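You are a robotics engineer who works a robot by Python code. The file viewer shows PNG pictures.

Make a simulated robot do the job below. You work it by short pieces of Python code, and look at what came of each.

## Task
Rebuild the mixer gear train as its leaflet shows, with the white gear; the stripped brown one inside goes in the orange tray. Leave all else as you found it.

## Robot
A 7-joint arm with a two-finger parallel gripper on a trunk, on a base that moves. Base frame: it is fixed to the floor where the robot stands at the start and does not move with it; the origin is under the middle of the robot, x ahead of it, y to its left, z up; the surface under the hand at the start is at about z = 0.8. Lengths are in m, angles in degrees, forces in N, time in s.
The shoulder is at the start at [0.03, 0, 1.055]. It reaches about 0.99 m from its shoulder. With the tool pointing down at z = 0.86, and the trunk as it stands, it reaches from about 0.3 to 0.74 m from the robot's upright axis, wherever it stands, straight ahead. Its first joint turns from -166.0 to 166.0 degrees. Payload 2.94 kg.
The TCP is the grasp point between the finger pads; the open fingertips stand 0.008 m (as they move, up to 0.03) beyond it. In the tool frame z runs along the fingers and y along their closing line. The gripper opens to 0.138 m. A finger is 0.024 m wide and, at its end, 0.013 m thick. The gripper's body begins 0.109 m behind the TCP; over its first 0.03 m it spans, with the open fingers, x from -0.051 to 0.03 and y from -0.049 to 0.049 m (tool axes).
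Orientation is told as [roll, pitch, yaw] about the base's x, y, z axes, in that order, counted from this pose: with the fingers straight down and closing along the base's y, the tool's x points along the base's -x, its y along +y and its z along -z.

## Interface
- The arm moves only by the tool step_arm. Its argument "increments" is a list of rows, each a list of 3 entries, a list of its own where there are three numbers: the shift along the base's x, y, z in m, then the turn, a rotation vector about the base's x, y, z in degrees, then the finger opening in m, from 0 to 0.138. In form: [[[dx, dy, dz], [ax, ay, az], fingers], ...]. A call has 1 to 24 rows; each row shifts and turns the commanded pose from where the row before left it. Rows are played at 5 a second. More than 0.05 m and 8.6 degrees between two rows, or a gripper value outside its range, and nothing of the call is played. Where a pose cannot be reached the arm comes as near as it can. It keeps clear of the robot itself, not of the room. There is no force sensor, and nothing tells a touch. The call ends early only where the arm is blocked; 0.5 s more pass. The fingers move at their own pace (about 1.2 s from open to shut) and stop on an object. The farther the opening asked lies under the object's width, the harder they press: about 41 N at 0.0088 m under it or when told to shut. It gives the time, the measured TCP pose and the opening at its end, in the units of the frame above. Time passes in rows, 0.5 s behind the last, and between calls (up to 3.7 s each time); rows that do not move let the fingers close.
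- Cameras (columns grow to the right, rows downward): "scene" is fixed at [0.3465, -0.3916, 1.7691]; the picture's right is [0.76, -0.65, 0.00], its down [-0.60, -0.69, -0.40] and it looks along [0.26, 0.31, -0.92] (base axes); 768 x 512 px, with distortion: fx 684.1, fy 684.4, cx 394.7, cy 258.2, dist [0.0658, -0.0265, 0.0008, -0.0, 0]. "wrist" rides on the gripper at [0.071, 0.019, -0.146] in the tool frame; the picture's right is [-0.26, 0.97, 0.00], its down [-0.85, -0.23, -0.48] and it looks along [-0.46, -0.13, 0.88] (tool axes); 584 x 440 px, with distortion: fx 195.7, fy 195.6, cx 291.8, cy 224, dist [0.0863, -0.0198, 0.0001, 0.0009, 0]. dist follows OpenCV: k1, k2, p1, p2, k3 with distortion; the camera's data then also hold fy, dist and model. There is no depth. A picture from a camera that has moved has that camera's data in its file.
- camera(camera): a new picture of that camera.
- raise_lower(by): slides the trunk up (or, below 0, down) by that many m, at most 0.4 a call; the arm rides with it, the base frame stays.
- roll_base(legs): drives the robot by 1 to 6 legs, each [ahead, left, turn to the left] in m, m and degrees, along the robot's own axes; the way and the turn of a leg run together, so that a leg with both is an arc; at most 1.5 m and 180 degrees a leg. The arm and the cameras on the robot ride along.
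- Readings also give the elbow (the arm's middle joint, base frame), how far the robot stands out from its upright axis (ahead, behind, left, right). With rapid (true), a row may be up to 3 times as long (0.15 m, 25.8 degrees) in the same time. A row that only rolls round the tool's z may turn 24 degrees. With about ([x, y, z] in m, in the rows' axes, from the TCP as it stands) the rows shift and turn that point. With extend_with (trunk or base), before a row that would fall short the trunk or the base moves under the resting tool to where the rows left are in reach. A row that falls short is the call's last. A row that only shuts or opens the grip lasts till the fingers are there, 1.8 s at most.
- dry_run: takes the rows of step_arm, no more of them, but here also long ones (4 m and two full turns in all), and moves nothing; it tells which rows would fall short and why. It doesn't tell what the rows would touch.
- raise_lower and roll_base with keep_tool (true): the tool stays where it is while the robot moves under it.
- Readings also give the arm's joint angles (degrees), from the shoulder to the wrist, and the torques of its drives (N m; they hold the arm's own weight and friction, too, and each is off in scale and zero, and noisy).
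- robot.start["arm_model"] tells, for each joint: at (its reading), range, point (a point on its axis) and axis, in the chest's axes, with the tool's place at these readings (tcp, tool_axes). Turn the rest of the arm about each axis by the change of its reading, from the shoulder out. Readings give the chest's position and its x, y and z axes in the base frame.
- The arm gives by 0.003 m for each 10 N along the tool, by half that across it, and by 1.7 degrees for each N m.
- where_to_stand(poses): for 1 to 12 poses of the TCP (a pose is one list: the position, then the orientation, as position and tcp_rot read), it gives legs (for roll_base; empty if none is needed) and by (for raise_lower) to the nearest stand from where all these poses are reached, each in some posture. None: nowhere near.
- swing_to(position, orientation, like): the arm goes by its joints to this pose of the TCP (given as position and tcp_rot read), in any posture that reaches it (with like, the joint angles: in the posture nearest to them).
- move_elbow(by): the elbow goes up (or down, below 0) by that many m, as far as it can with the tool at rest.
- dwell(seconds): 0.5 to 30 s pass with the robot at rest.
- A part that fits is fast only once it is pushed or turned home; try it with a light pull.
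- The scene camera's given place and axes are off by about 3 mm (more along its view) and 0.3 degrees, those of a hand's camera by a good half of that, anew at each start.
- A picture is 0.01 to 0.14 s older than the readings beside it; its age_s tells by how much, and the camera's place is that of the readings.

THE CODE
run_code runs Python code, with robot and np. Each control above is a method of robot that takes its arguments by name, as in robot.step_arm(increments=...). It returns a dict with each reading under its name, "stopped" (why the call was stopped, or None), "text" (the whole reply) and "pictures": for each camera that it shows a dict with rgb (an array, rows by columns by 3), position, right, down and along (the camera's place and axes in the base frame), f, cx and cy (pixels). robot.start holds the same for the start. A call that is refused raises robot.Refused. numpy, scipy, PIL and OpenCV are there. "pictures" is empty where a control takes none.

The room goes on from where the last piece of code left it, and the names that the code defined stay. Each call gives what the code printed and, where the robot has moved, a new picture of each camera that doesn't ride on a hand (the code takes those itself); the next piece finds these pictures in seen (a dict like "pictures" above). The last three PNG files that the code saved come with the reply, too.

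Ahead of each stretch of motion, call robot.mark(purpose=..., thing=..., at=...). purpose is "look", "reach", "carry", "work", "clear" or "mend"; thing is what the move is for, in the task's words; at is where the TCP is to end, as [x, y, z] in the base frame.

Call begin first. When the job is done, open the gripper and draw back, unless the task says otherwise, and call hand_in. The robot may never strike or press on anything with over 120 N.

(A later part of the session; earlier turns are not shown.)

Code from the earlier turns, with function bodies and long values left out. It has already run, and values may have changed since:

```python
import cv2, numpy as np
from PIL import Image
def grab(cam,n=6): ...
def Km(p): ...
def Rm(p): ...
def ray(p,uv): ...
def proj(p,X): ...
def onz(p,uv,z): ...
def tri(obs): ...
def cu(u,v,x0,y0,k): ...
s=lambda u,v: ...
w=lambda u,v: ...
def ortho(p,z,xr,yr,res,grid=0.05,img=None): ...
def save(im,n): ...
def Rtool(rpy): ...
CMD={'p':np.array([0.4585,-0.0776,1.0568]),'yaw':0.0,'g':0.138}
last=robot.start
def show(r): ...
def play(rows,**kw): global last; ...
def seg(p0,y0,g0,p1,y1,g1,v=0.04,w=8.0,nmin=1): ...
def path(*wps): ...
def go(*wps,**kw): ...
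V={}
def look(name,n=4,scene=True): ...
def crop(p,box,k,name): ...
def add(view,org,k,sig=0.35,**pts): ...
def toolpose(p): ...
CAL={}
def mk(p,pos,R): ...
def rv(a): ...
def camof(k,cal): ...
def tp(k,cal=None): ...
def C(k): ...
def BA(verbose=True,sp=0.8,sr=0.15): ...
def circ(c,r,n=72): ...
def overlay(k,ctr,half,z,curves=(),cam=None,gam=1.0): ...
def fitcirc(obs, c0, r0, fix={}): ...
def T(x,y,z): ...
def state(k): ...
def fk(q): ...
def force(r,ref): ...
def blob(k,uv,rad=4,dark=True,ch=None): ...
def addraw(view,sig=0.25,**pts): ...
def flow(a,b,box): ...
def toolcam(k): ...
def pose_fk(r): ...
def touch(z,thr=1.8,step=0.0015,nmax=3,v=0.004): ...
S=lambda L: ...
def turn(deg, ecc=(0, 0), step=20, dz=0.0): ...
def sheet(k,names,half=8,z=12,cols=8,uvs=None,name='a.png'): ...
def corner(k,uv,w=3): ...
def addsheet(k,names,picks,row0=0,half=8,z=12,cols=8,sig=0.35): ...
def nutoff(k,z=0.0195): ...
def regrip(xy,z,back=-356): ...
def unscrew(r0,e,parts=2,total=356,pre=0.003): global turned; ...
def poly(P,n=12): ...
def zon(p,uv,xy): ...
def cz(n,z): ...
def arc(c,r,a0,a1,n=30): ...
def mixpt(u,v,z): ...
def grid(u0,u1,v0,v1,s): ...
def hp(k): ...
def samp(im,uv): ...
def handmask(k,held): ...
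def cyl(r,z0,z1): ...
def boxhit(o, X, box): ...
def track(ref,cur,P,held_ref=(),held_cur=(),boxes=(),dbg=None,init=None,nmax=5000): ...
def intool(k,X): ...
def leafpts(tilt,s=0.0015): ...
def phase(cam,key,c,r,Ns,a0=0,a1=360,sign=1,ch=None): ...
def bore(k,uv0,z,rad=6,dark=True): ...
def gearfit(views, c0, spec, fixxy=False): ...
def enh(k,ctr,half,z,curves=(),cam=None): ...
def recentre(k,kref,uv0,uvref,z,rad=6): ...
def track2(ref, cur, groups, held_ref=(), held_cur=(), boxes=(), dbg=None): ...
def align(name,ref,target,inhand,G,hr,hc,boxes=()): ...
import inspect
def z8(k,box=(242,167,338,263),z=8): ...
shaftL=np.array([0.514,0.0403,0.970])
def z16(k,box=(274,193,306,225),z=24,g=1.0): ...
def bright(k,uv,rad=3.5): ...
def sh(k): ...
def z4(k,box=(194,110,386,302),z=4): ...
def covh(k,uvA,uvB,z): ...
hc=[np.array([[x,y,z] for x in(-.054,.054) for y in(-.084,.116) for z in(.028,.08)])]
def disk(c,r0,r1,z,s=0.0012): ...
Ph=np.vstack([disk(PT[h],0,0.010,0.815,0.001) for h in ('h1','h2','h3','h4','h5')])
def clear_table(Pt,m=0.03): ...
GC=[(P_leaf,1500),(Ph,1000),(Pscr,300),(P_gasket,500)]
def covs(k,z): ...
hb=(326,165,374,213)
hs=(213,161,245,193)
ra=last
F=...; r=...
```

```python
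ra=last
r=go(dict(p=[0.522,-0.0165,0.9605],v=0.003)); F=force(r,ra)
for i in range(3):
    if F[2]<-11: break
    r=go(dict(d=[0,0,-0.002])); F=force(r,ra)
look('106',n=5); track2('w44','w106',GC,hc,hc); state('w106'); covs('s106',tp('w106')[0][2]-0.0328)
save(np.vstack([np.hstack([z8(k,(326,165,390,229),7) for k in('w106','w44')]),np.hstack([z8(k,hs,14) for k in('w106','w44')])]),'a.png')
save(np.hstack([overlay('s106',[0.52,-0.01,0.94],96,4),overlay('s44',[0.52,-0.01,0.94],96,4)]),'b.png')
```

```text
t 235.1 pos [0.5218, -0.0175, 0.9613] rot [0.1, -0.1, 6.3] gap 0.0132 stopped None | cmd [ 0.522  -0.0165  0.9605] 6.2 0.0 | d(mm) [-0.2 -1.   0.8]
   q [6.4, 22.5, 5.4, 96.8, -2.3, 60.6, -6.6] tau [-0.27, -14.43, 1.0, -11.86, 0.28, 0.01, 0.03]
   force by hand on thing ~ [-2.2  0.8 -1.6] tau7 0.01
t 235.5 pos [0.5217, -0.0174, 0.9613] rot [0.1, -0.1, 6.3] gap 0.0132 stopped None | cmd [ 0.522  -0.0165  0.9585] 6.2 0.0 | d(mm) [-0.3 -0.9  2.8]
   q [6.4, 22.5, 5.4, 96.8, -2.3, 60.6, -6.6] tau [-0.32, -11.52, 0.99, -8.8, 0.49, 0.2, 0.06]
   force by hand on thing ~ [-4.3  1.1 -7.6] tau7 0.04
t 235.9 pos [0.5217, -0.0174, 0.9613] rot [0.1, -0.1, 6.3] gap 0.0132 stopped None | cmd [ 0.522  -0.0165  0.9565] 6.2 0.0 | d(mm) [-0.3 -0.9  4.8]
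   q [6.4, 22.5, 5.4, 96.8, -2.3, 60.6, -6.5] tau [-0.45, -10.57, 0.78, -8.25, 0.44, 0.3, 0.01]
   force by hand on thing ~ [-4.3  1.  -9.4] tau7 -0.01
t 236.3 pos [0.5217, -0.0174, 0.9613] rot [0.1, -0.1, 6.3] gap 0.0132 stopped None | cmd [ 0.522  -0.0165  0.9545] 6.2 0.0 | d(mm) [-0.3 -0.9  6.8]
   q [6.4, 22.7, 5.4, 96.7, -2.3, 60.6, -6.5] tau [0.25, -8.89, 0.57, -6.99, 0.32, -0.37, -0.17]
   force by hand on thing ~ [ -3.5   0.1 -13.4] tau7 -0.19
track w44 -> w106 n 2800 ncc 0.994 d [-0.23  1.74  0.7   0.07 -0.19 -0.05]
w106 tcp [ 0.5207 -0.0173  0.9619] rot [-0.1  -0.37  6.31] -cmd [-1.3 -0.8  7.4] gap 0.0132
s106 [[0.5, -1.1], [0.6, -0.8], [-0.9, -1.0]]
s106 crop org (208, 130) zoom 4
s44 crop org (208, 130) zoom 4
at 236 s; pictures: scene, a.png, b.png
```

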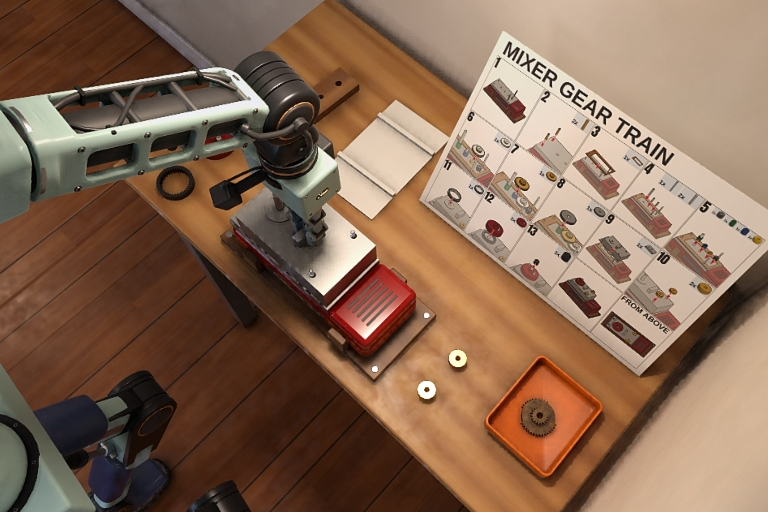

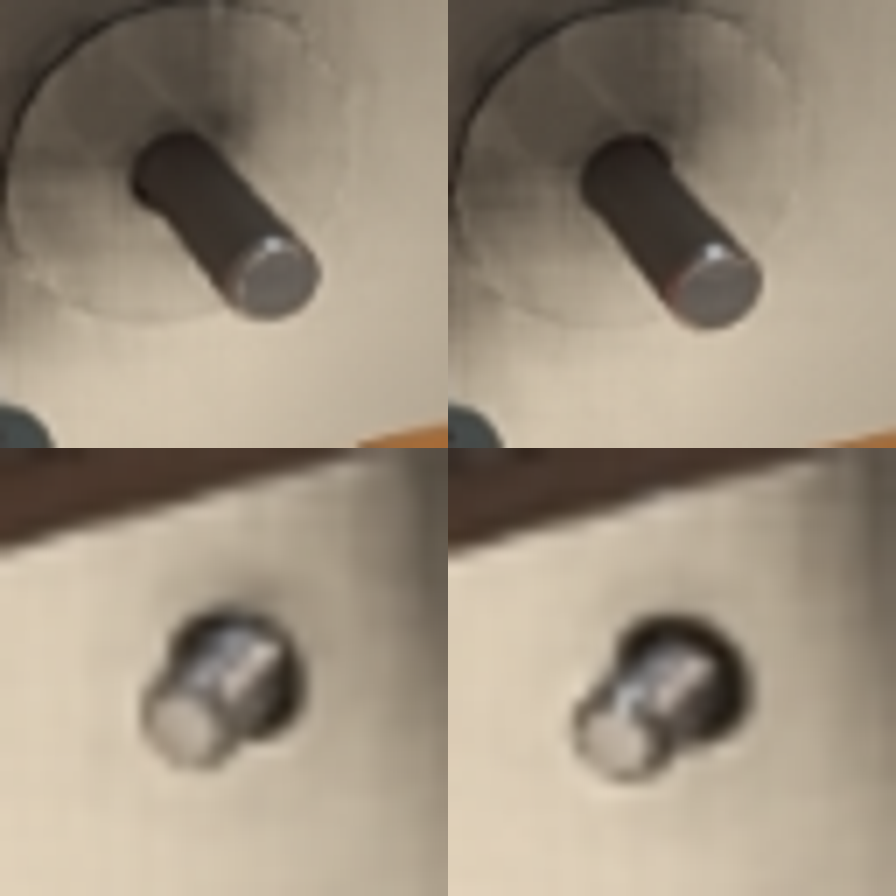

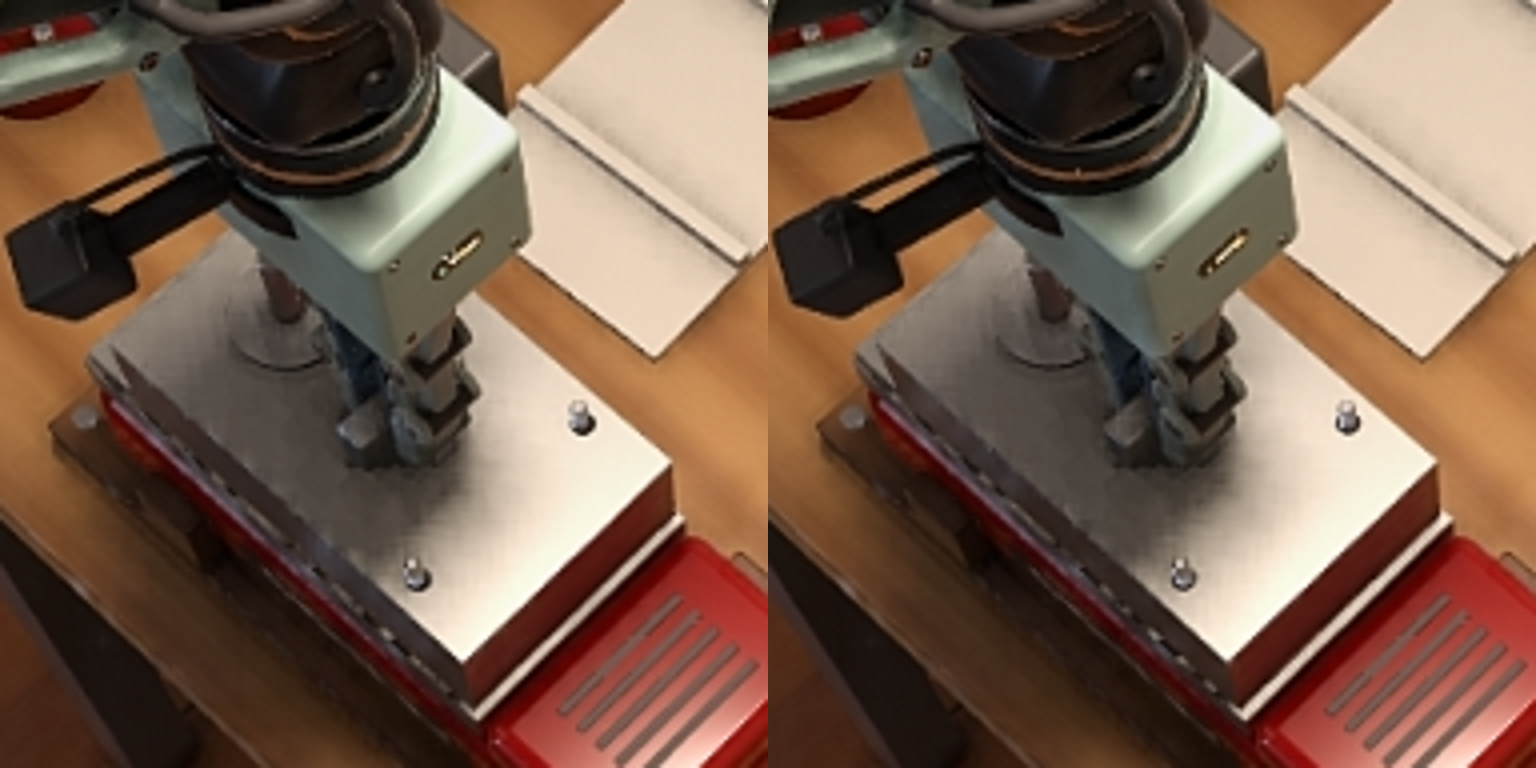

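```python
robot.mark(purpose='clear',thing='cover',at=[0.522,-0.03,0.995])
go(dict(p=[0.522,-0.0165,0.962]),dict(g=0.034),dict(p=[0.522,-0.0175,0.99],v=0.02))
robot.mark(purpose='reach',thing='thumb nut',at=[0.52,-0.265,0.8333])
go(dict(p=[0.522,-0.06,0.998],yaw=20,g=0.042),dict(p=[0.522,-0.17,0.985],yaw=52),dict(p=[0.52,-0.25,0.92],yaw=80),dict(p=[0.52,-0.265,0.865],yaw=96,v=0.03))
look('107',n=5)
for k in ['w37','w38','w41','w42','w35','w40']: print(k,V[k]['cmd'],V[k]['gap']); state(k)
print(pose_fk(last))
save(np.hstack([z4('w107'),z4('w42')]),'a.png')
save(np.hstack([overlay('s107',[0.52,-0.01,0.94],96,4),overlay('s23',[0.52,-0.01,0.94],96,4)]),'b.png')
```

```text
t 237.7 pos [0.5212, -0.0196, 0.9908] rot [0.0, -0.2, 6.3] gap 0.0332 stopped None | cmd [ 0.522  -0.0175  0.99  ] 6.2 0.034 | d(mm) [-0.8 -2.1  0.8]
   q [6.5, 20.8, 5.4, 94.3, -2.0, 64.7, -6.9] tau [0.09, -12.78, 0.58, -11.55, 0.14, 0.04, -0.06]
t 240.6 pos [0.5189, -0.2653, 0.8656] rot [0.1, 0.0, 96.2] gap 0.041 stopped None | cmd [ 0.52  -0.265  0.865] 96.0 0.042 | d(mm) [-1.1 -0.3  0.6]
   q [38.8, 39.9, 15.2, 86.6, -11.9, 55.3, -116.3] tau [-0.02, -16.8, 1.34, -10.32, 0.01, -0.04, -0.04]
w37 {'p': array([ 0.52  , -0.265 ,  0.8318]), 'yaw': -84.0, 'g': 0.0} 0.0246
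w37 tcp [ 0.5209 -0.2636  0.8334] rot [  0.05   0.08 -84.05] -cmd [0.9 1.4 1.6] gap 0.0246
w38 {'p': array([ 0.52  , -0.265 ,  0.8318]), 'yaw': -84.0, 'g': 0.042} 0.0419
w38 tcp [ 0.5202 -0.2637  0.8326] rot [ -0.08  -0.01 -84.01] -cmd [0.2 1.3 0.8] gap 0.0419
w41 {'p': array([ 0.585 , -0.26  ,  0.8315]), 'yaw': 96.0, 'g': 0.0} 0.0252
w41 tcp [ 0.5848 -0.2591  0.8326] rot [-0.05  0.28 96.01] -cmd [-0.2  0.9  1.1] gap 0.0252
w42 {'p': array([ 0.585 , -0.26  ,  0.8315]), 'yaw': 96.0, 'g': 0.042} 0.0421
w42 tcp [ 0.5844 -0.2598  0.8307] rot [-0.16  0.2  96.01] -cmd [-0.6  0.2 -0.8] gap 0.0421
w35 {'p': array([ 0.4875, -0.0662,  0.9723]), 'yaw': -2.0000000000001137, 'g': 0.0} 0.0246
w35 tcp [ 0.4864 -0.0662  0.9727] rot [-0.35 -0.17 -2.19] -cmd [-1.1 -0.   0.4] gap 0.0246
w40 {'p': array([ 0.5637, -0.0582,  0.971 ]), 'yaw': 184.0, 'g': 0.0} 0.0252
w40 tcp [ 0.564  -0.0583  0.9715] rot [  -0.26   -0.38 -175.88] -cmd [ 0.3 -0.1  0.5] gap 0.0252
[ 0.5196 -0.2655  0.8653]
s107 crop org (208, 130) zoom 4
s23 crop org (208, 130) zoom 4
at 241 s; pictures: scene, a.png, b.png
```

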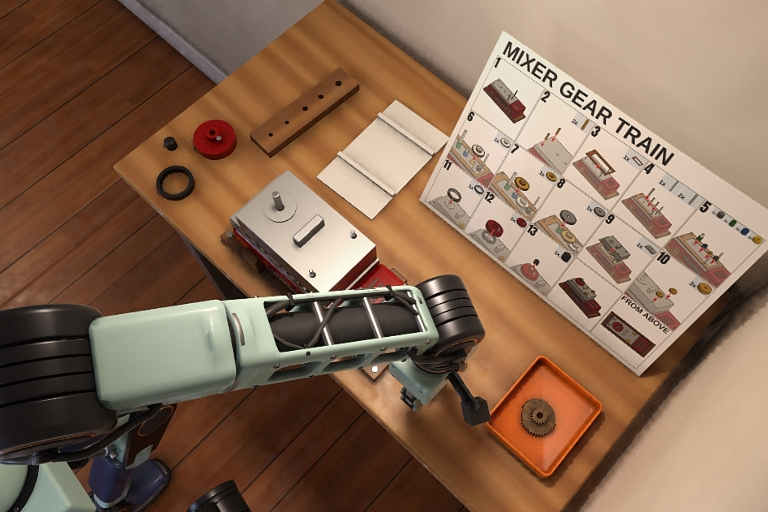

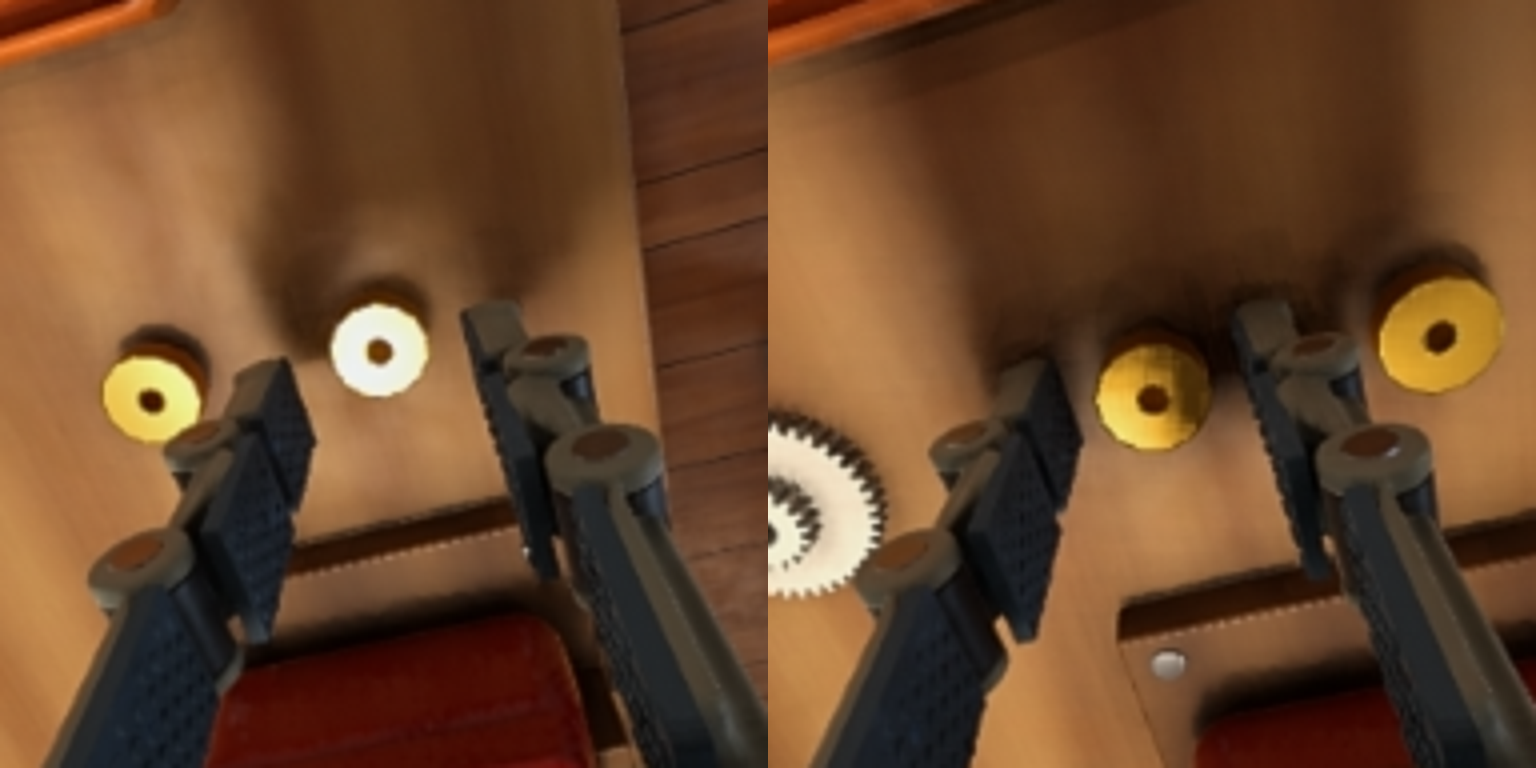

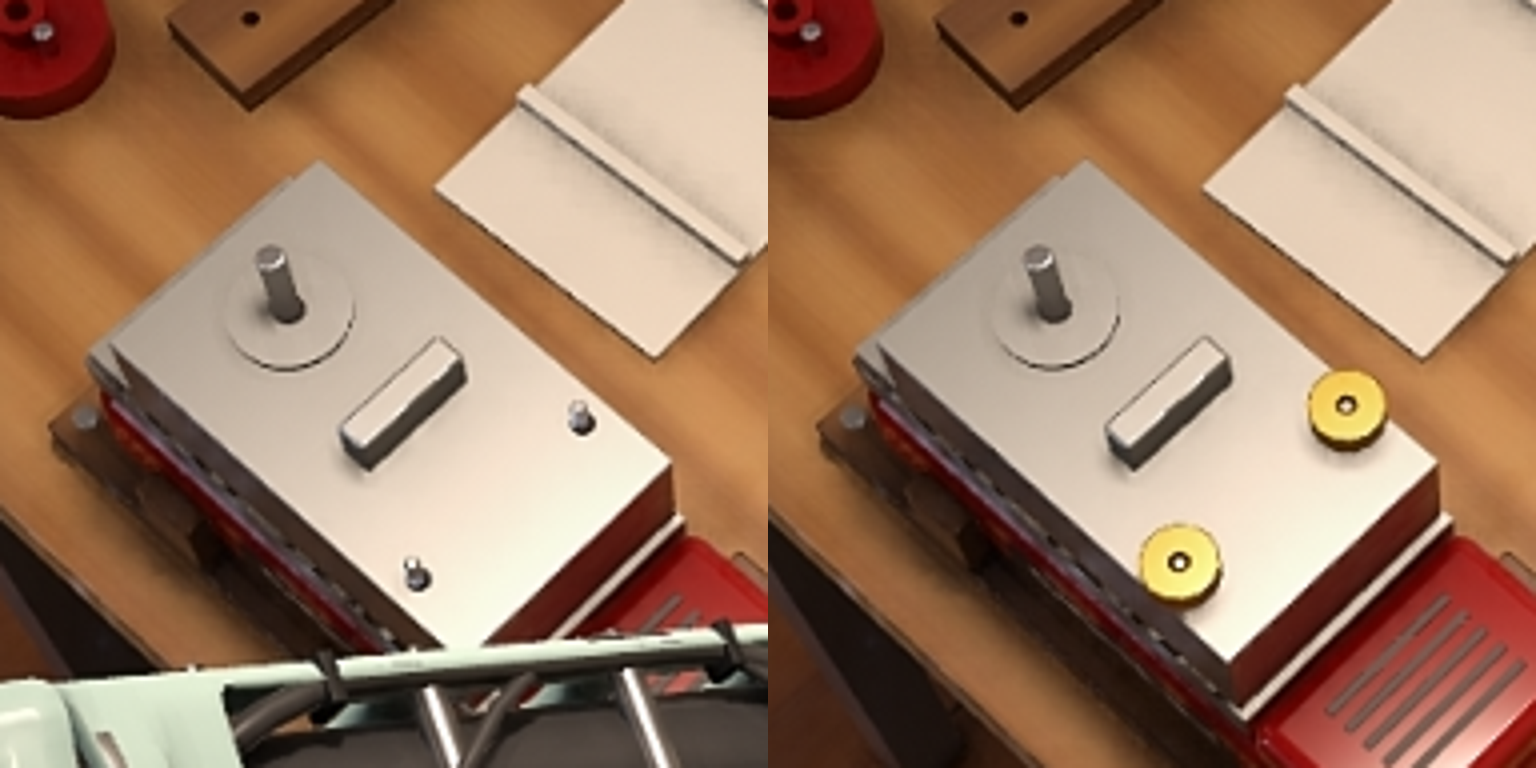

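```python
for k in ('w37','w41','w35','w40'): nutoff(k)
a=bore('w107',cu(379,351,194,110,4),0.0515,4.5); print(a)
dv=Rtool([0,0,CMD['yaw']])@np.r_[a[:2],0]; print(dv)
tgt=pose_fk(last)+dv; print(tgt)
go(dict(p=[CMD['p'][0]+dv[0],CMD['p'][1]+dv[1],0.8335],g=0.036,v=0.012))
look('108',n=5,scene=False); e=nutoff('w108'); print(pose_fk(last))
save(np.hstack([z8('w108'),z8('w42')]),'a.png')
```

```text
nut in tool [0.0006 0.0001 0.0195] [289.7353 208.8435]
nut in tool [0.0009 0.0005 0.0195] [290.0405 208.4189]
nut in tool [0.0006 0.0002 0.0195] [289.7777 208.8727]
nut in tool [0.0007 0.0004 0.0195] [289.94   208.6992]
[-0.     -0.0016  0.0515]
[0.0016 0.0002 0.    ]
[ 0.5212 -0.2653  0.8653]
t 241.6 pos [0.5203, -0.2671, 0.8316] rot [0.2, 0.0, 96.2] gap 0.0363 stopped None | cmd [ 0.5216 -0.2648  0.8335] 96.0 0.036 | d(mm) [-1.3 -2.3 -1.9]
   q [38.4, 42.8, 14.6, 87.4, -12.7, 51.6, -115.8] tau [0.44, -16.84, 1.61, -10.33, 0.03, -0.08, -0.03]
nut in tool [-0.0013 -0.001   0.0195] [289.0991 210.9321]
[ 0.5205 -0.2658  0.8327]
at 242 s; pictures: scene, a.png
```

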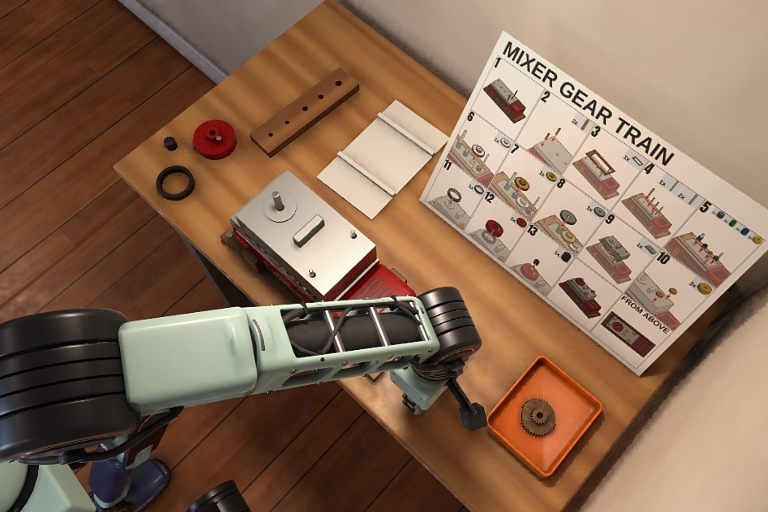

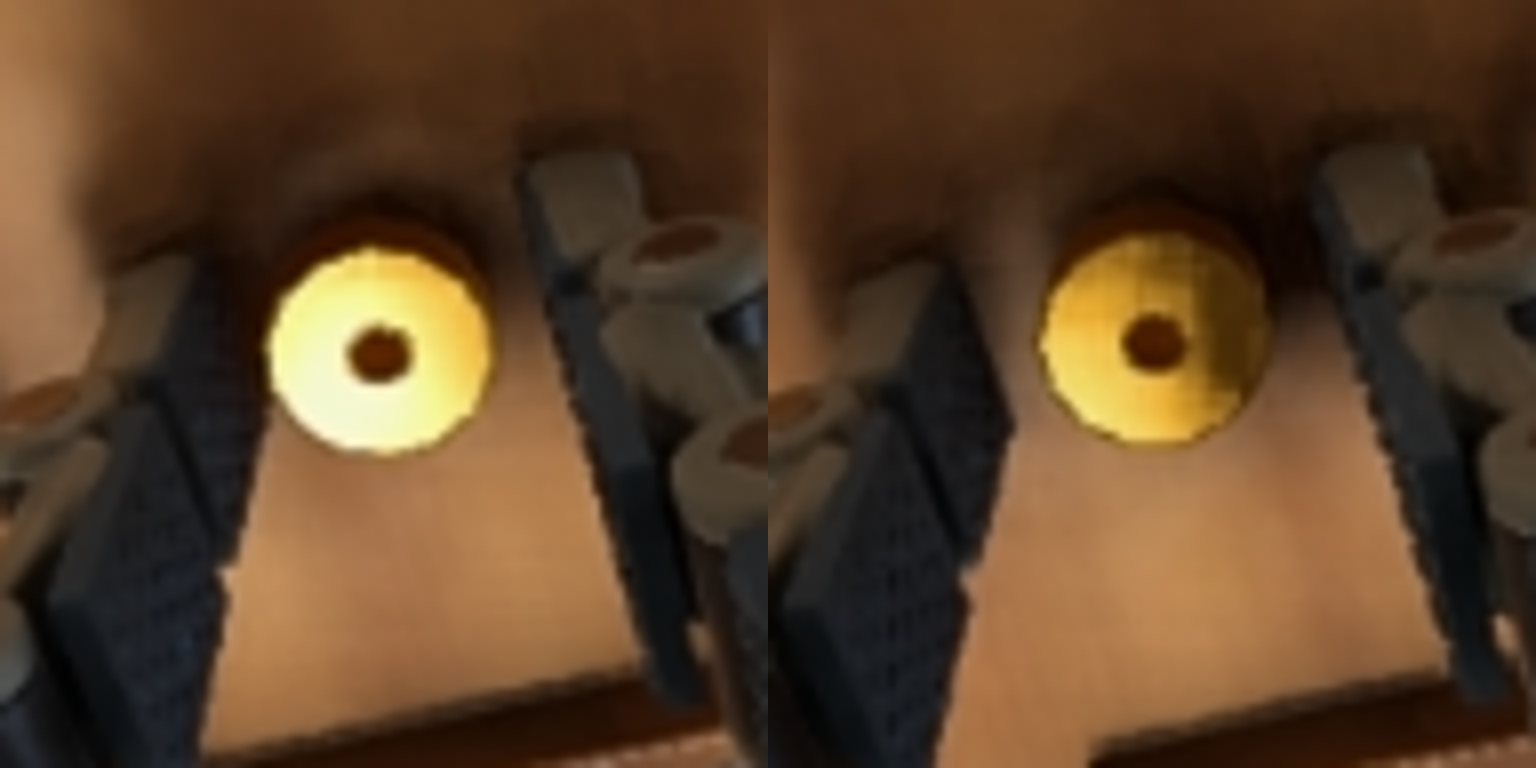

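```python
dv=Rtool([0,0,CMD['yaw']])@np.r_[e[:2]-[0.0001,0.0002],0]; print(dv)
go(dict(d=dv*0.9+[0,0,0.0004],g=0.032),dict(g=0.0))
look('109',n=5,scene=False); e=nutoff('w109'); print(pose_fk(last))
save(np.hstack([z8('w109'),z8('w37')]),'a.png')
if abs(last['finger_gap']-0.0255)<0.002 and np.linalg.norm(e[:2])<0.002:
    robot.mark(purpose='carry',thing='thumb nut',at=[0.4866,-0.0663,0.970])
    p=CMD['p']
    go(dict(p=[p[0],p[1]+0.002,0.87],yaw=104,v=0.025),dict(p=[0.513,-0.235,0.95],yaw=128),dict(p=[0.498,-0.14,0.995],yaw=156),dict(p=[0.4866,-0.0675,0.995],yaw=180),dict(p=[0.4866,-0.0663,0.983],yaw=184,v=0.008))
    look('110',n=5); e=nutoff('w110'); print(pose_fk(last))
    save(np.hstack([z8('w110'),z8('w40')]),'a.png')
    save(np.hstack([overlay('s110',[0.4863,-0.0663,0.945],48,8,[circ([0.4863,-0.0663,0.942],0.003,16)]),overlay('s107',[0.4863,-0.0663,0.945],48,8,[circ([0.4863,-0.0663,0.942],0.003,16)])]),'b.png')
    save(np.array(Image.fromarray(V['w110']['rgb']).resize((1168,880),Image.BICUBIC)),'c.png')
```

```text
[0.001  0.0015 0.    ]
t 242.4 pos [0.5219, -0.2662, 0.8334] rot [0.2, 0.0, 96.2] gap 0.0247 stopped None | cmd [ 0.5226 -0.2635  0.8339] 96.0 0.0 | d(mm) [-0.7 -2.7 -0.5]
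   q [38.2, 42.8, 14.6, 87.3, -12.7, 51.8, -115.6] tau [0.25, -16.99, 1.86, -10.18, 0.12, 0.05, -0.1]
nut in tool [0.     0.0004 0.0195] [290.1527 209.343 ]
[ 0.5212 -0.2643  0.8332]
t 245.6 pos [0.4865, -0.0648, 0.9852] rot [0.1, -0.1, -176.0] gap 0.0247 stopped None | cmd [ 0.4866 -0.0663  0.983 ] 184.0 0.0 | d(mm) [-0.1  1.5  2.2]
   q [52.2, 25.7, 56.7, 101.3, -23.6, 65.9, -172.2] tau [0.56, -10.63, 3.53, -10.91, 0.15, 0.11, -0.04]
nut in tool [-0.0004  0.0001  0.0195] [290.025  209.7848]
[ 0.4864 -0.0655  0.9846]
s110 crop org (262, 221) zoom 8
s107 crop org (262, 221) zoom 8
at 246 s; pictures: scene, a.png, b.png, c.png
```

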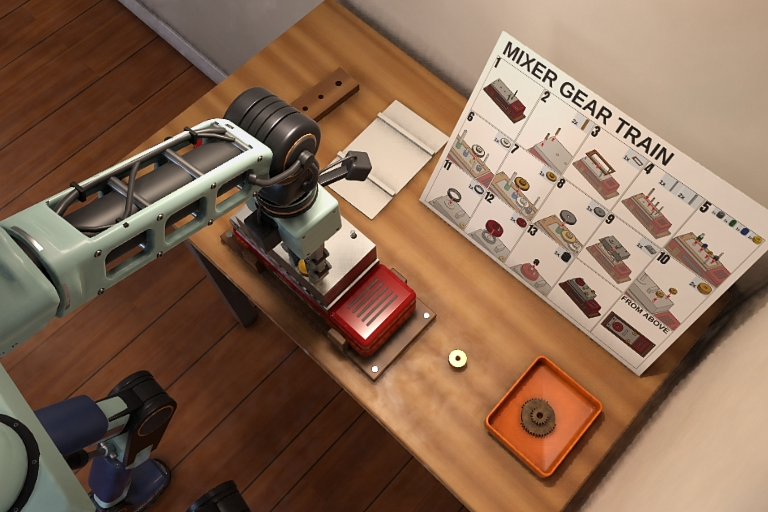

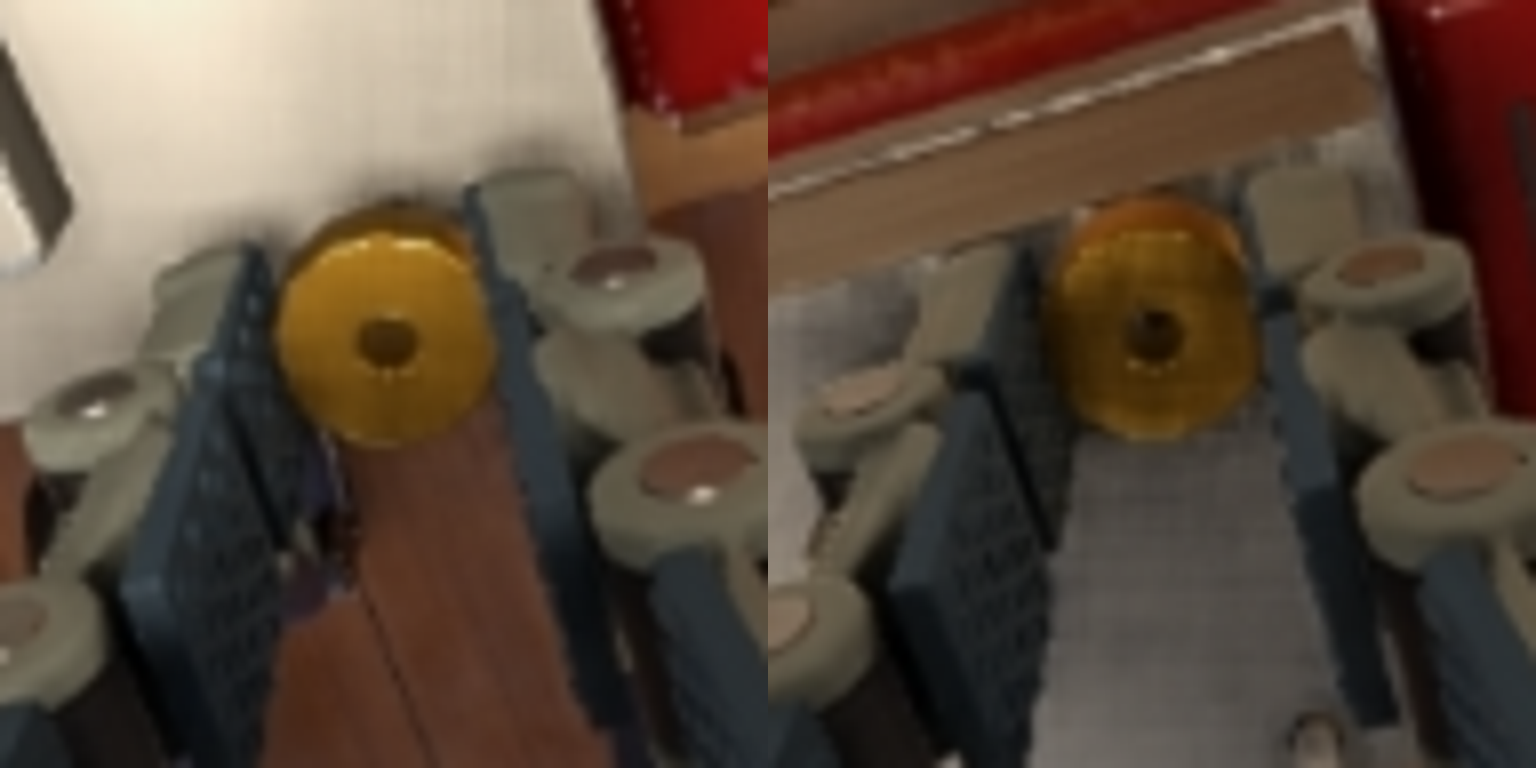

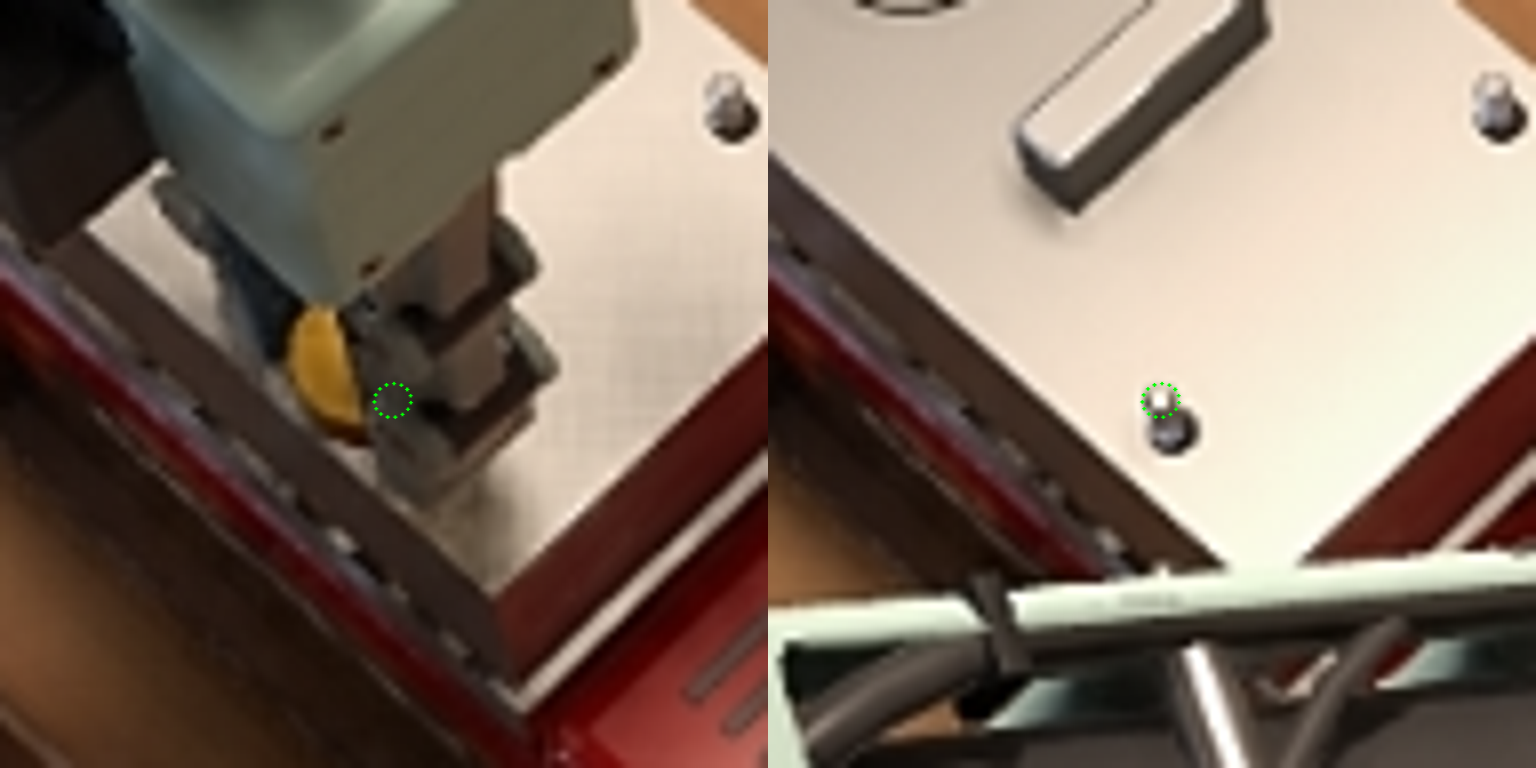

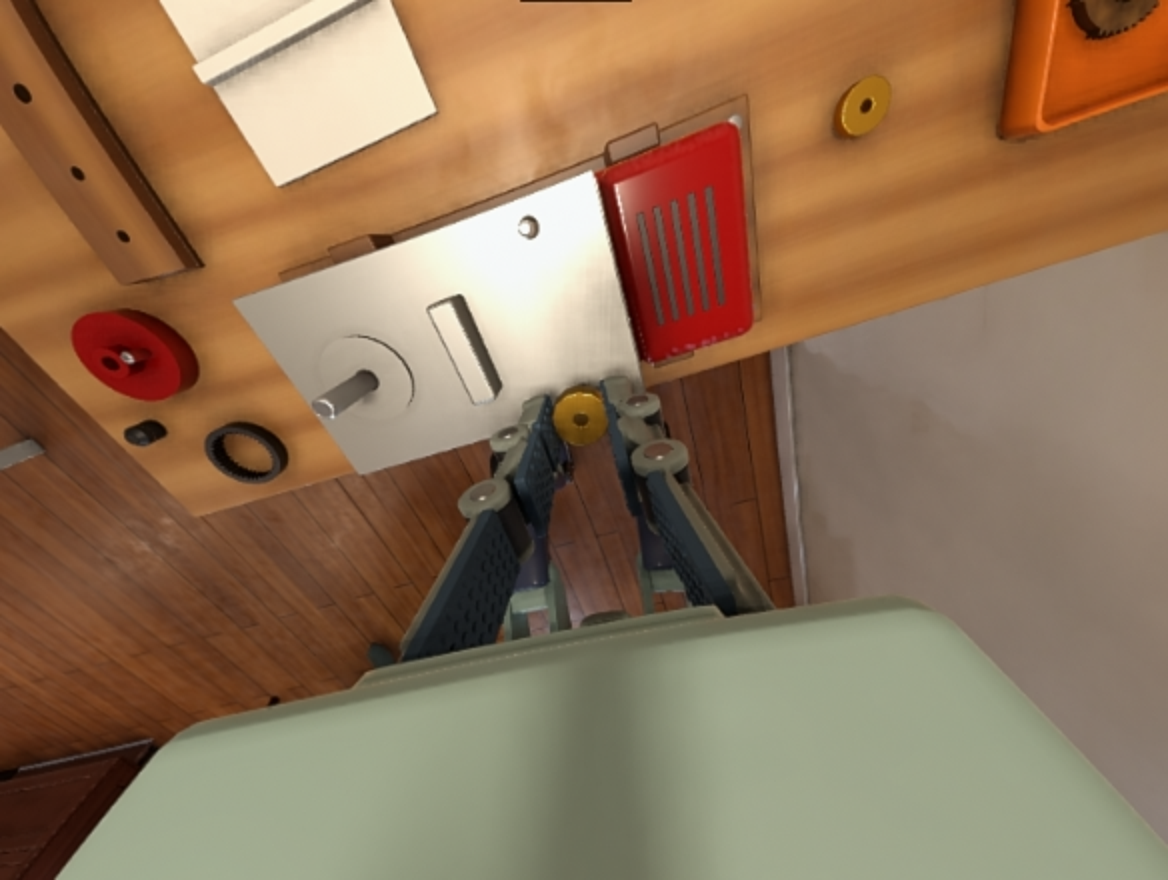

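```python
for k in V:
    if k[0]=='w' and k[1:].isdigit() and 22<=int(k[1:])<=43:
        c=V[k]['cmd']; print(k,c['p'].round(4),round(c['yaw'],1),c['g'],V[k]['gap'], k in CAL)
stN=np.array([0.4863,-0.0663,0.942]); stF=np.array([0.5639,-0.0581,0.942])
state('w110')
ims=[overlay('w110',stF,16,15,[circ(stF,0.003,16),circ(stF-[0,0,0.0124],0.0045,16)]),overlay('w110',shaftL,16,15,[circ(shaftL,0.0045,16),circ(shaftL-[0,0,0.036],0.0055,16)]),overlay('w110',stN,16,15,[circ(stN,0.003,16)])]
ims2=[overlay('w40',stN,16,15,[circ(stN,0.003,16),circ(stN-[0,0,0.0124],0.0045,16)]),overlay('w40',shaftL,16,15,[circ(shaftL,0.0045,16)]),overlay('w40',stF,16,15,[circ(stF,0.003,16)])]
save(np.vstack([np.hstack(ims),np.hstack(ims2)]),'a.png')
```

```text
w22 [0.44  0.25  0.839] -84.0 0.0 0.0562 False
w23 [0.44   0.25   0.8293] -84.0 0.0 0.0562 False
w24 [0.44   0.25   0.8293] -84.0 0.074 0.0734 False
w25 [ 0.4872 -0.066   0.965 ] -84.0 0.045 0.0448 False
w26 [ 0.486  -0.0657  0.965 ] -84.0 0.0 0.0269 True
w27 [ 0.486  -0.0657  0.97  ] -84.0 0.0 0.0269 False
w28 [ 0.4864 -0.0655  0.967 ] -44.0 0.0 0.0269 True
w29 [ 0.4854 -0.0645  0.967 ] 136.0 0.0 0.0269 True
w30 [ 0.4862 -0.0659  0.9652] -84.0 0.037 0.0364 False
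w31 [ 0.4865 -0.0662  0.9656] -180.0 0.0 0.0269 False
w32 [ 0.4872 -0.0662  0.9665] -84.0 0.037 0.0366 False
w33 [ 0.4876 -0.0662  0.9665] -180.0 0.0 0.0268 False
w34 [ 0.487  -0.0662  0.9713] 176.0 0.0 0.0249 False
w35 [ 0.4875 -0.0662  0.9723] -2.0 0.0 0.0246 False
w36 [ 0.52  -0.265  0.842] -84.0 0.0 0.0246 False
w37 [ 0.52   -0.265   0.8318] -84.0 0.0 0.0246 False
w38 [ 0.52   -0.265   0.8318] -84.0 0.042 0.0419 False
w39 [ 0.5645 -0.0578  0.965 ] -180.0 0.042 0.0419 False
w40 [ 0.5637 -0.0582  0.971 ] 184.0 0.0 0.0252 False
w41 [ 0.585  -0.26    0.8315] 96.0 0.0 0.0252 False
w42 [ 0.585  -0.26    0.8315] 96.0 0.042 0.0421 False
w43 [ 0.5212 -0.0168  0.9625] 6.2 0.03 0.0297 False
w110 tcp [ 0.4861 -0.0649  0.9838] rot [  -0.06   -0.08 -175.87] -cmd [-0.5  1.4  0.8] gap 0.0247
w110 crop org (246, 97) zoom 15
w110 crop org (145, 188) zoom 15
w110 crop org (275, 184) zoom 15
w40 crop org (294, 249) zoom 15
w40 crop org (185, 263) zoom 15
w40 crop org (273, 189) zoom 15
at 246 s; pictures: a.png
```

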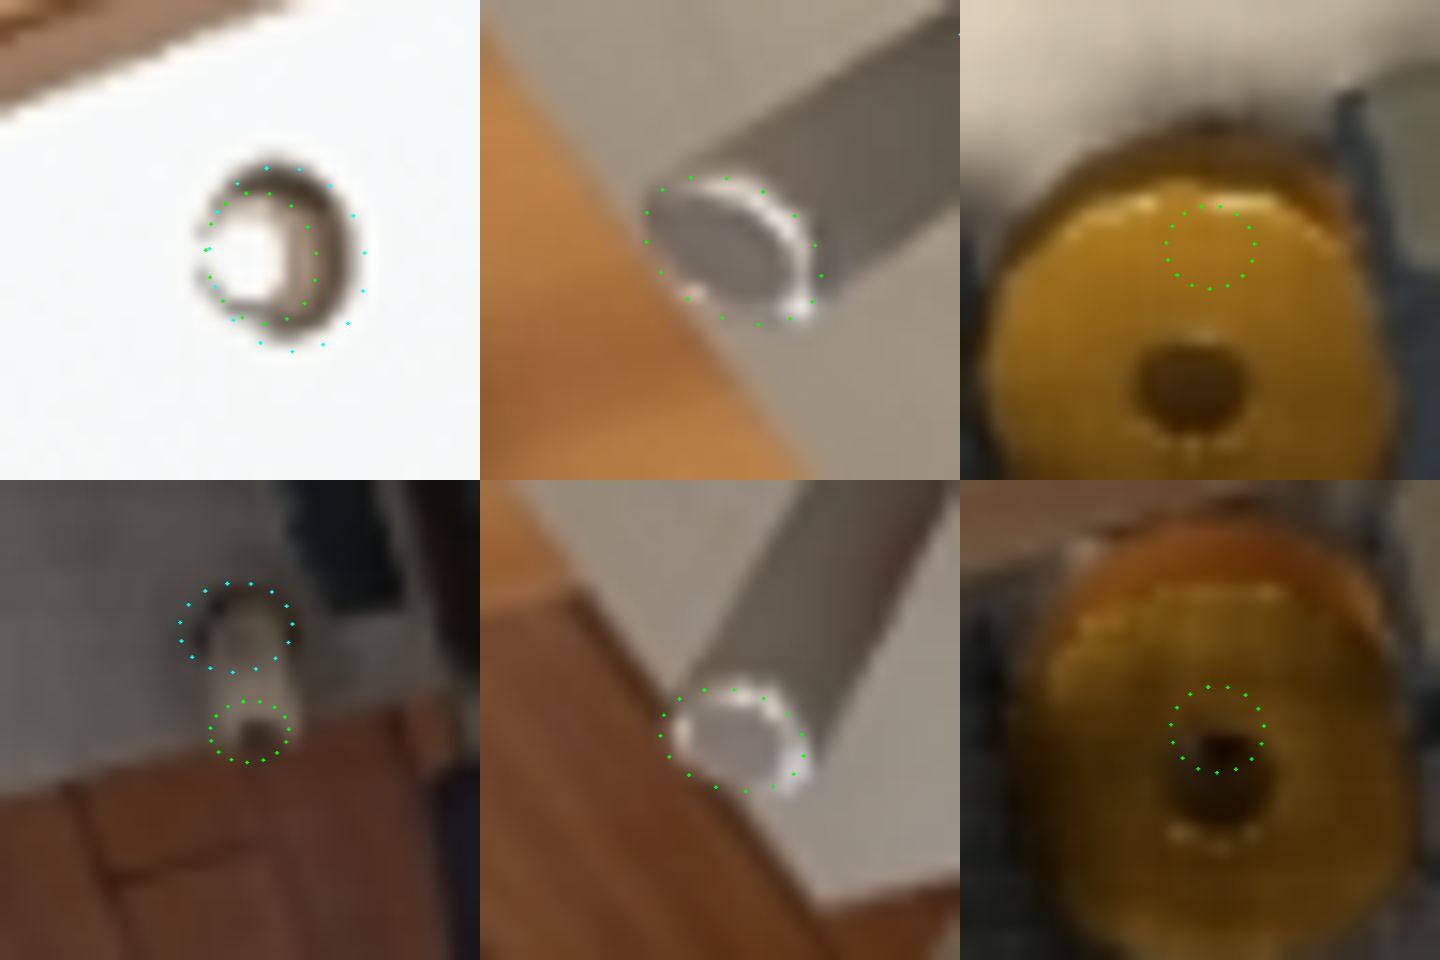

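```python
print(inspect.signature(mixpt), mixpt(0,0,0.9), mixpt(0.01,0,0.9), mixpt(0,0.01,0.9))
# motor top height by triangulating grille corner
def rect(c0,c1,c2,s=0.001):
    c0,c1,c2=map(np.array,(c0,c1,c2)); a=c1-c0;b=c2-c0
    u,v=np.meshgrid(np.linspace(0,1,int(np.linalg.norm(a)/s)),np.linspace(0,1,int(np.linalg.norm(b)/s)))
    return c0+u.reshape(-1,1)*a+v.reshape(-1,1)*b
ex=np.array([np.cos(np.radians(6.2)),np.sin(np.radians(6.2)),0]); ey=np.array([-ex[1],ex[0],0])
cN=np.array([0.4789,-0.099,0.9296])
Pcov=rect(cN-0.003*ex-0.003*ey,cN+0.102*ex-0.003*ey,cN-0.003*ex+0.175*ey)
loc=np.c_[(Pcov-cN)@ex,(Pcov-cN)@ey]
edge=(loc[:,0]<0.003)|(loc[:,0]>0.096)|(loc[:,1]<0.003)|(loc[:,1]>0.169)
Pcov=Pcov[edge]
Psh=np.vstack([disk(shaftL,0,0.006,0.970,0.0005)]); PsF=disk(stF,0,0.004,0.942,0.0004); PsN=disk(stN,0,0.004,0.942,0.0004)
h0=np.array([0.4977,-0.0251,0.949]); Phan=rect(h0-0.002*ex-0.002*ey,h0+0.049*ex-0.002*ey,h0-0.002*ex+0.013*ey,0.0007)
for zt in (0.875,0.885,0.895):
    m0=np.array([0.50,-0.165,zt]); Pm=rect(m0,m0+0.066*ex,m0+0.05*ey,0.0007)
    CAL.pop('w110',None); hn=[cyl(0.015,0.018,0.036)]
    print(zt); track2('w34','w110',[(Pm,1500),(Psh,200),(Phan,600),(Pcov,1200),(Ph,400)],hn,hn,dbg='a.png'); state('w110')
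state('w34'); nutoff('w34')
save(np.hstack([V['w110']['rgb'],V['w34']['rgb']]),'b.png')
```

```text
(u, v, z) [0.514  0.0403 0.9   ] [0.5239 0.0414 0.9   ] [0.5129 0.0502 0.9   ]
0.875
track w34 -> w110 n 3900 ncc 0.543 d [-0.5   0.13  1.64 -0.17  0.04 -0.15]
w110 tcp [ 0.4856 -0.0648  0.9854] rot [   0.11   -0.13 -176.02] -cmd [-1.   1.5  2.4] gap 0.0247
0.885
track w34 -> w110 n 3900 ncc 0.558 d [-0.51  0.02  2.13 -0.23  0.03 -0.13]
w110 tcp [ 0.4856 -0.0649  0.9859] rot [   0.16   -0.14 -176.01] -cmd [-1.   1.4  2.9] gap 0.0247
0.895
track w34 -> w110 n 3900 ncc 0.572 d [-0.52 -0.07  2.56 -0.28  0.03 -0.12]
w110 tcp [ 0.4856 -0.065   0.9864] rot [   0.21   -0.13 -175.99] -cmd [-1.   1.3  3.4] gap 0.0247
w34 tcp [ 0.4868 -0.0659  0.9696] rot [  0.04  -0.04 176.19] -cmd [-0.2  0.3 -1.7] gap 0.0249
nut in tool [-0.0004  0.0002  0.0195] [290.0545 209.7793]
at 246 s; pictures: a.png, b.png
```

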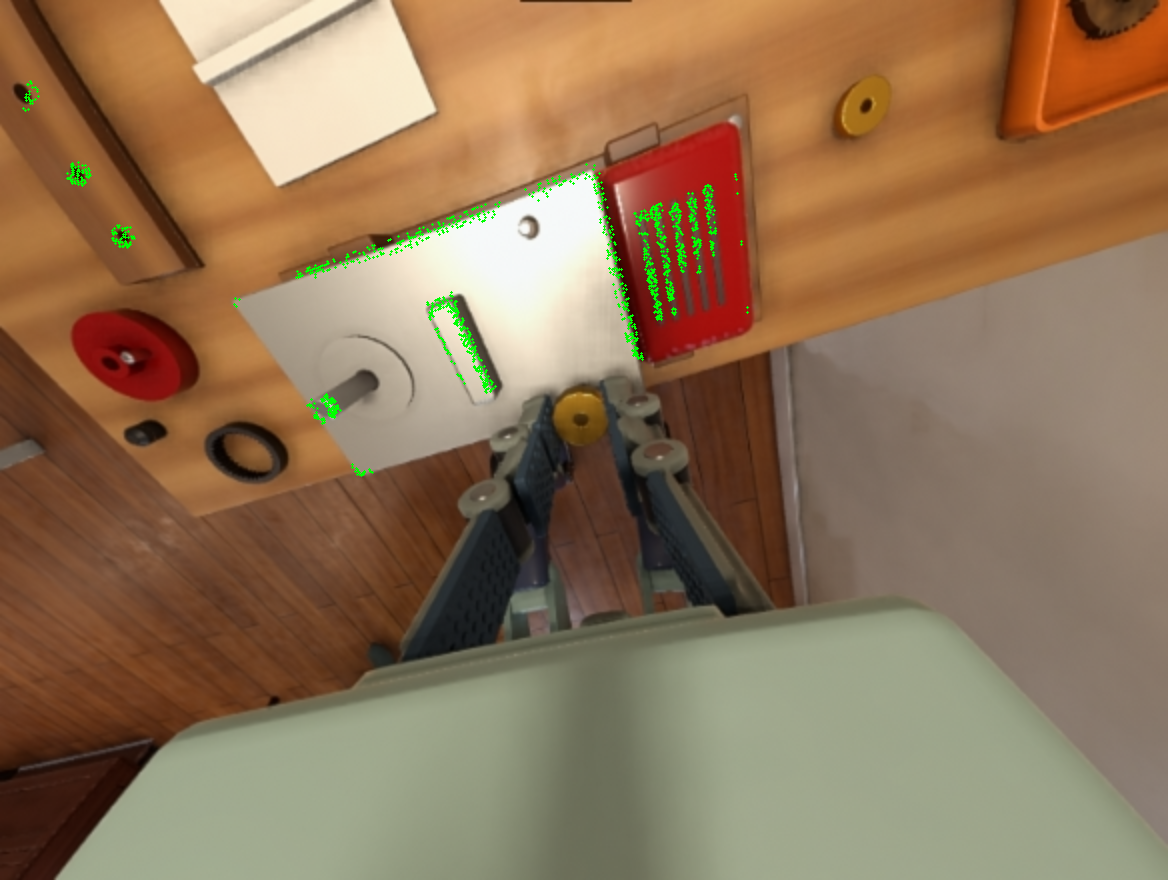

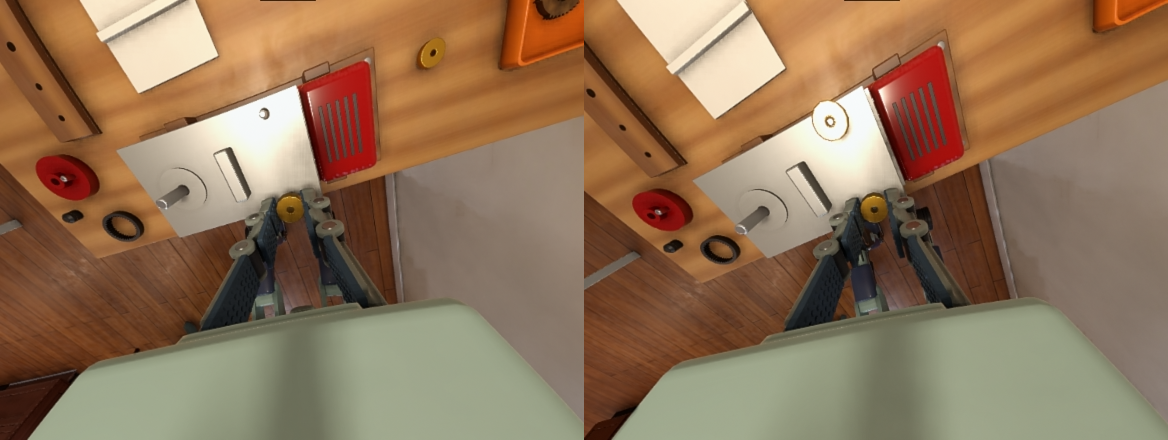

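```python
Pc2=Pcov[(np.hypot(Pcov[:,0]-stF[0],Pcov[:,1]-stF[1])>0.028)]
for zt in (0.885,0.895):
    m0=np.array([0.50,-0.165,zt]); Pm=rect(m0,m0+0.066*ex,m0+0.05*ey,0.0007)
    CAL.pop('w110',None)
    print(zt); track2('w34','w110',[(Pm,1500),(Psh,200),(Phan,600),(Pc2,600),(Ph,400)],hn,hn); state('w110'); print(intool('w110',stN),intool('w34',stN))
# motor top height: grille by two far-apart views
best=[]
for zt in np.arange(0.875,0.905,0.002):
    m0=np.array([0.503,-0.165,zt]); Pm=rect(m0,m0+0.06*ex,m0+0.05*ey,0.0007)
    a=samp(hp('w40'),proj(C('w40'),Pm)); b=samp(hp('w34'),proj(C('w34'),Pm)); c=samp(hp('s98'),proj(C('s98'),Pm))
    best.append((round(zt,3),round(np.corrcoef(a,b)[0,1],2),round(np.corrcoef(c,b)[0,1],2)))
print(best)
ims=[overlay(k,X,16,15,[circ(X,r_,16)]) for k in ('w110','w34') for X,r_ in ((stF,0.003),(shaftL,0.0045),(np.array([0.4977,-0.0251,0.949]),0.0003))]
save(np.vstack([np.hstack(ims[:3]),np.hstack(ims[3:])]),'a.png')
```

```text
0.885
track w34 -> w110 n 3300 ncc 0.542 d [-0.52  0.04  2.05 -0.23  0.01 -0.12]
w110 tcp [ 0.4856 -0.0649  0.9858] rot [   0.17   -0.11 -176.  ] -cmd [-1.   1.4  2.8] gap 0.0247
[0.0007 0.0013 0.0438] [-0.0005  0.0004  0.0276]
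0.895
track w34 -> w110 n 3300 ncc 0.558 d [-0.52 -0.05  2.53 -0.29  0.01 -0.11]
w110 tcp [ 0.4856 -0.065   0.9863] rot [   0.22   -0.12 -175.98] -cmd [-1.   1.3  3.3] gap 0.0247
[0.0007 0.0012 0.0443] [-0.0005  0.0004  0.0276]
[(np.float64(0.875), np.float64(-0.4), np.float64(-0.03)), (np.float64(0.877), np.float64(-0.42), np.float64(-0.25)), (np.float64(0.879), np.float64(-0.43), np.float64(-0.35)), (np.float64(0.881), np.float64(-0.44), np.float64(-0.33)), (np.float64(0.883), np.float64(-0.45), np.float64(-0.2)), (np.float64(0.885), np.float64(-0.46), np.float64(-0.02)), (np.float64(0.887), np.float64(-0.47), np.float64(0.15)), (np.float64(0.889), np.float64(-0.48), np.float64(0.25)), (np.float64(0.891), np.float64(-0.49), np.float64(0.21)), (np.float64(0.893), np.float64(-0.49), np.float64(0.05)), (np.float64(0.895), np.float64(-0.48), np.float64(-0.11)), (np.float64(0.897), np.float64(-0.43), np.float64(-0.18)), (np.float64(0.899), np.float64(-0.4), np.float64(-0.15)), (np.float64(0.901), np.float64(-0.39), np.float64(-0.1)), (np.float64(0.903), np.float64(-0.33), np.float64(-0.0)), (np.float64(0.905), np.float64(-0.26), np.float64(0.15))]
w110 crop org (246, 97) zoom 15
w110 crop org (146, 187) zoom 15
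w110 crop org (231, 182) zoom 15
w34 crop org (230, 104) zoom 15
w34 crop org (140, 213) zoom 15
w34 crop org (228, 195) zoom 15
at 246 s; pictures: a.png
```

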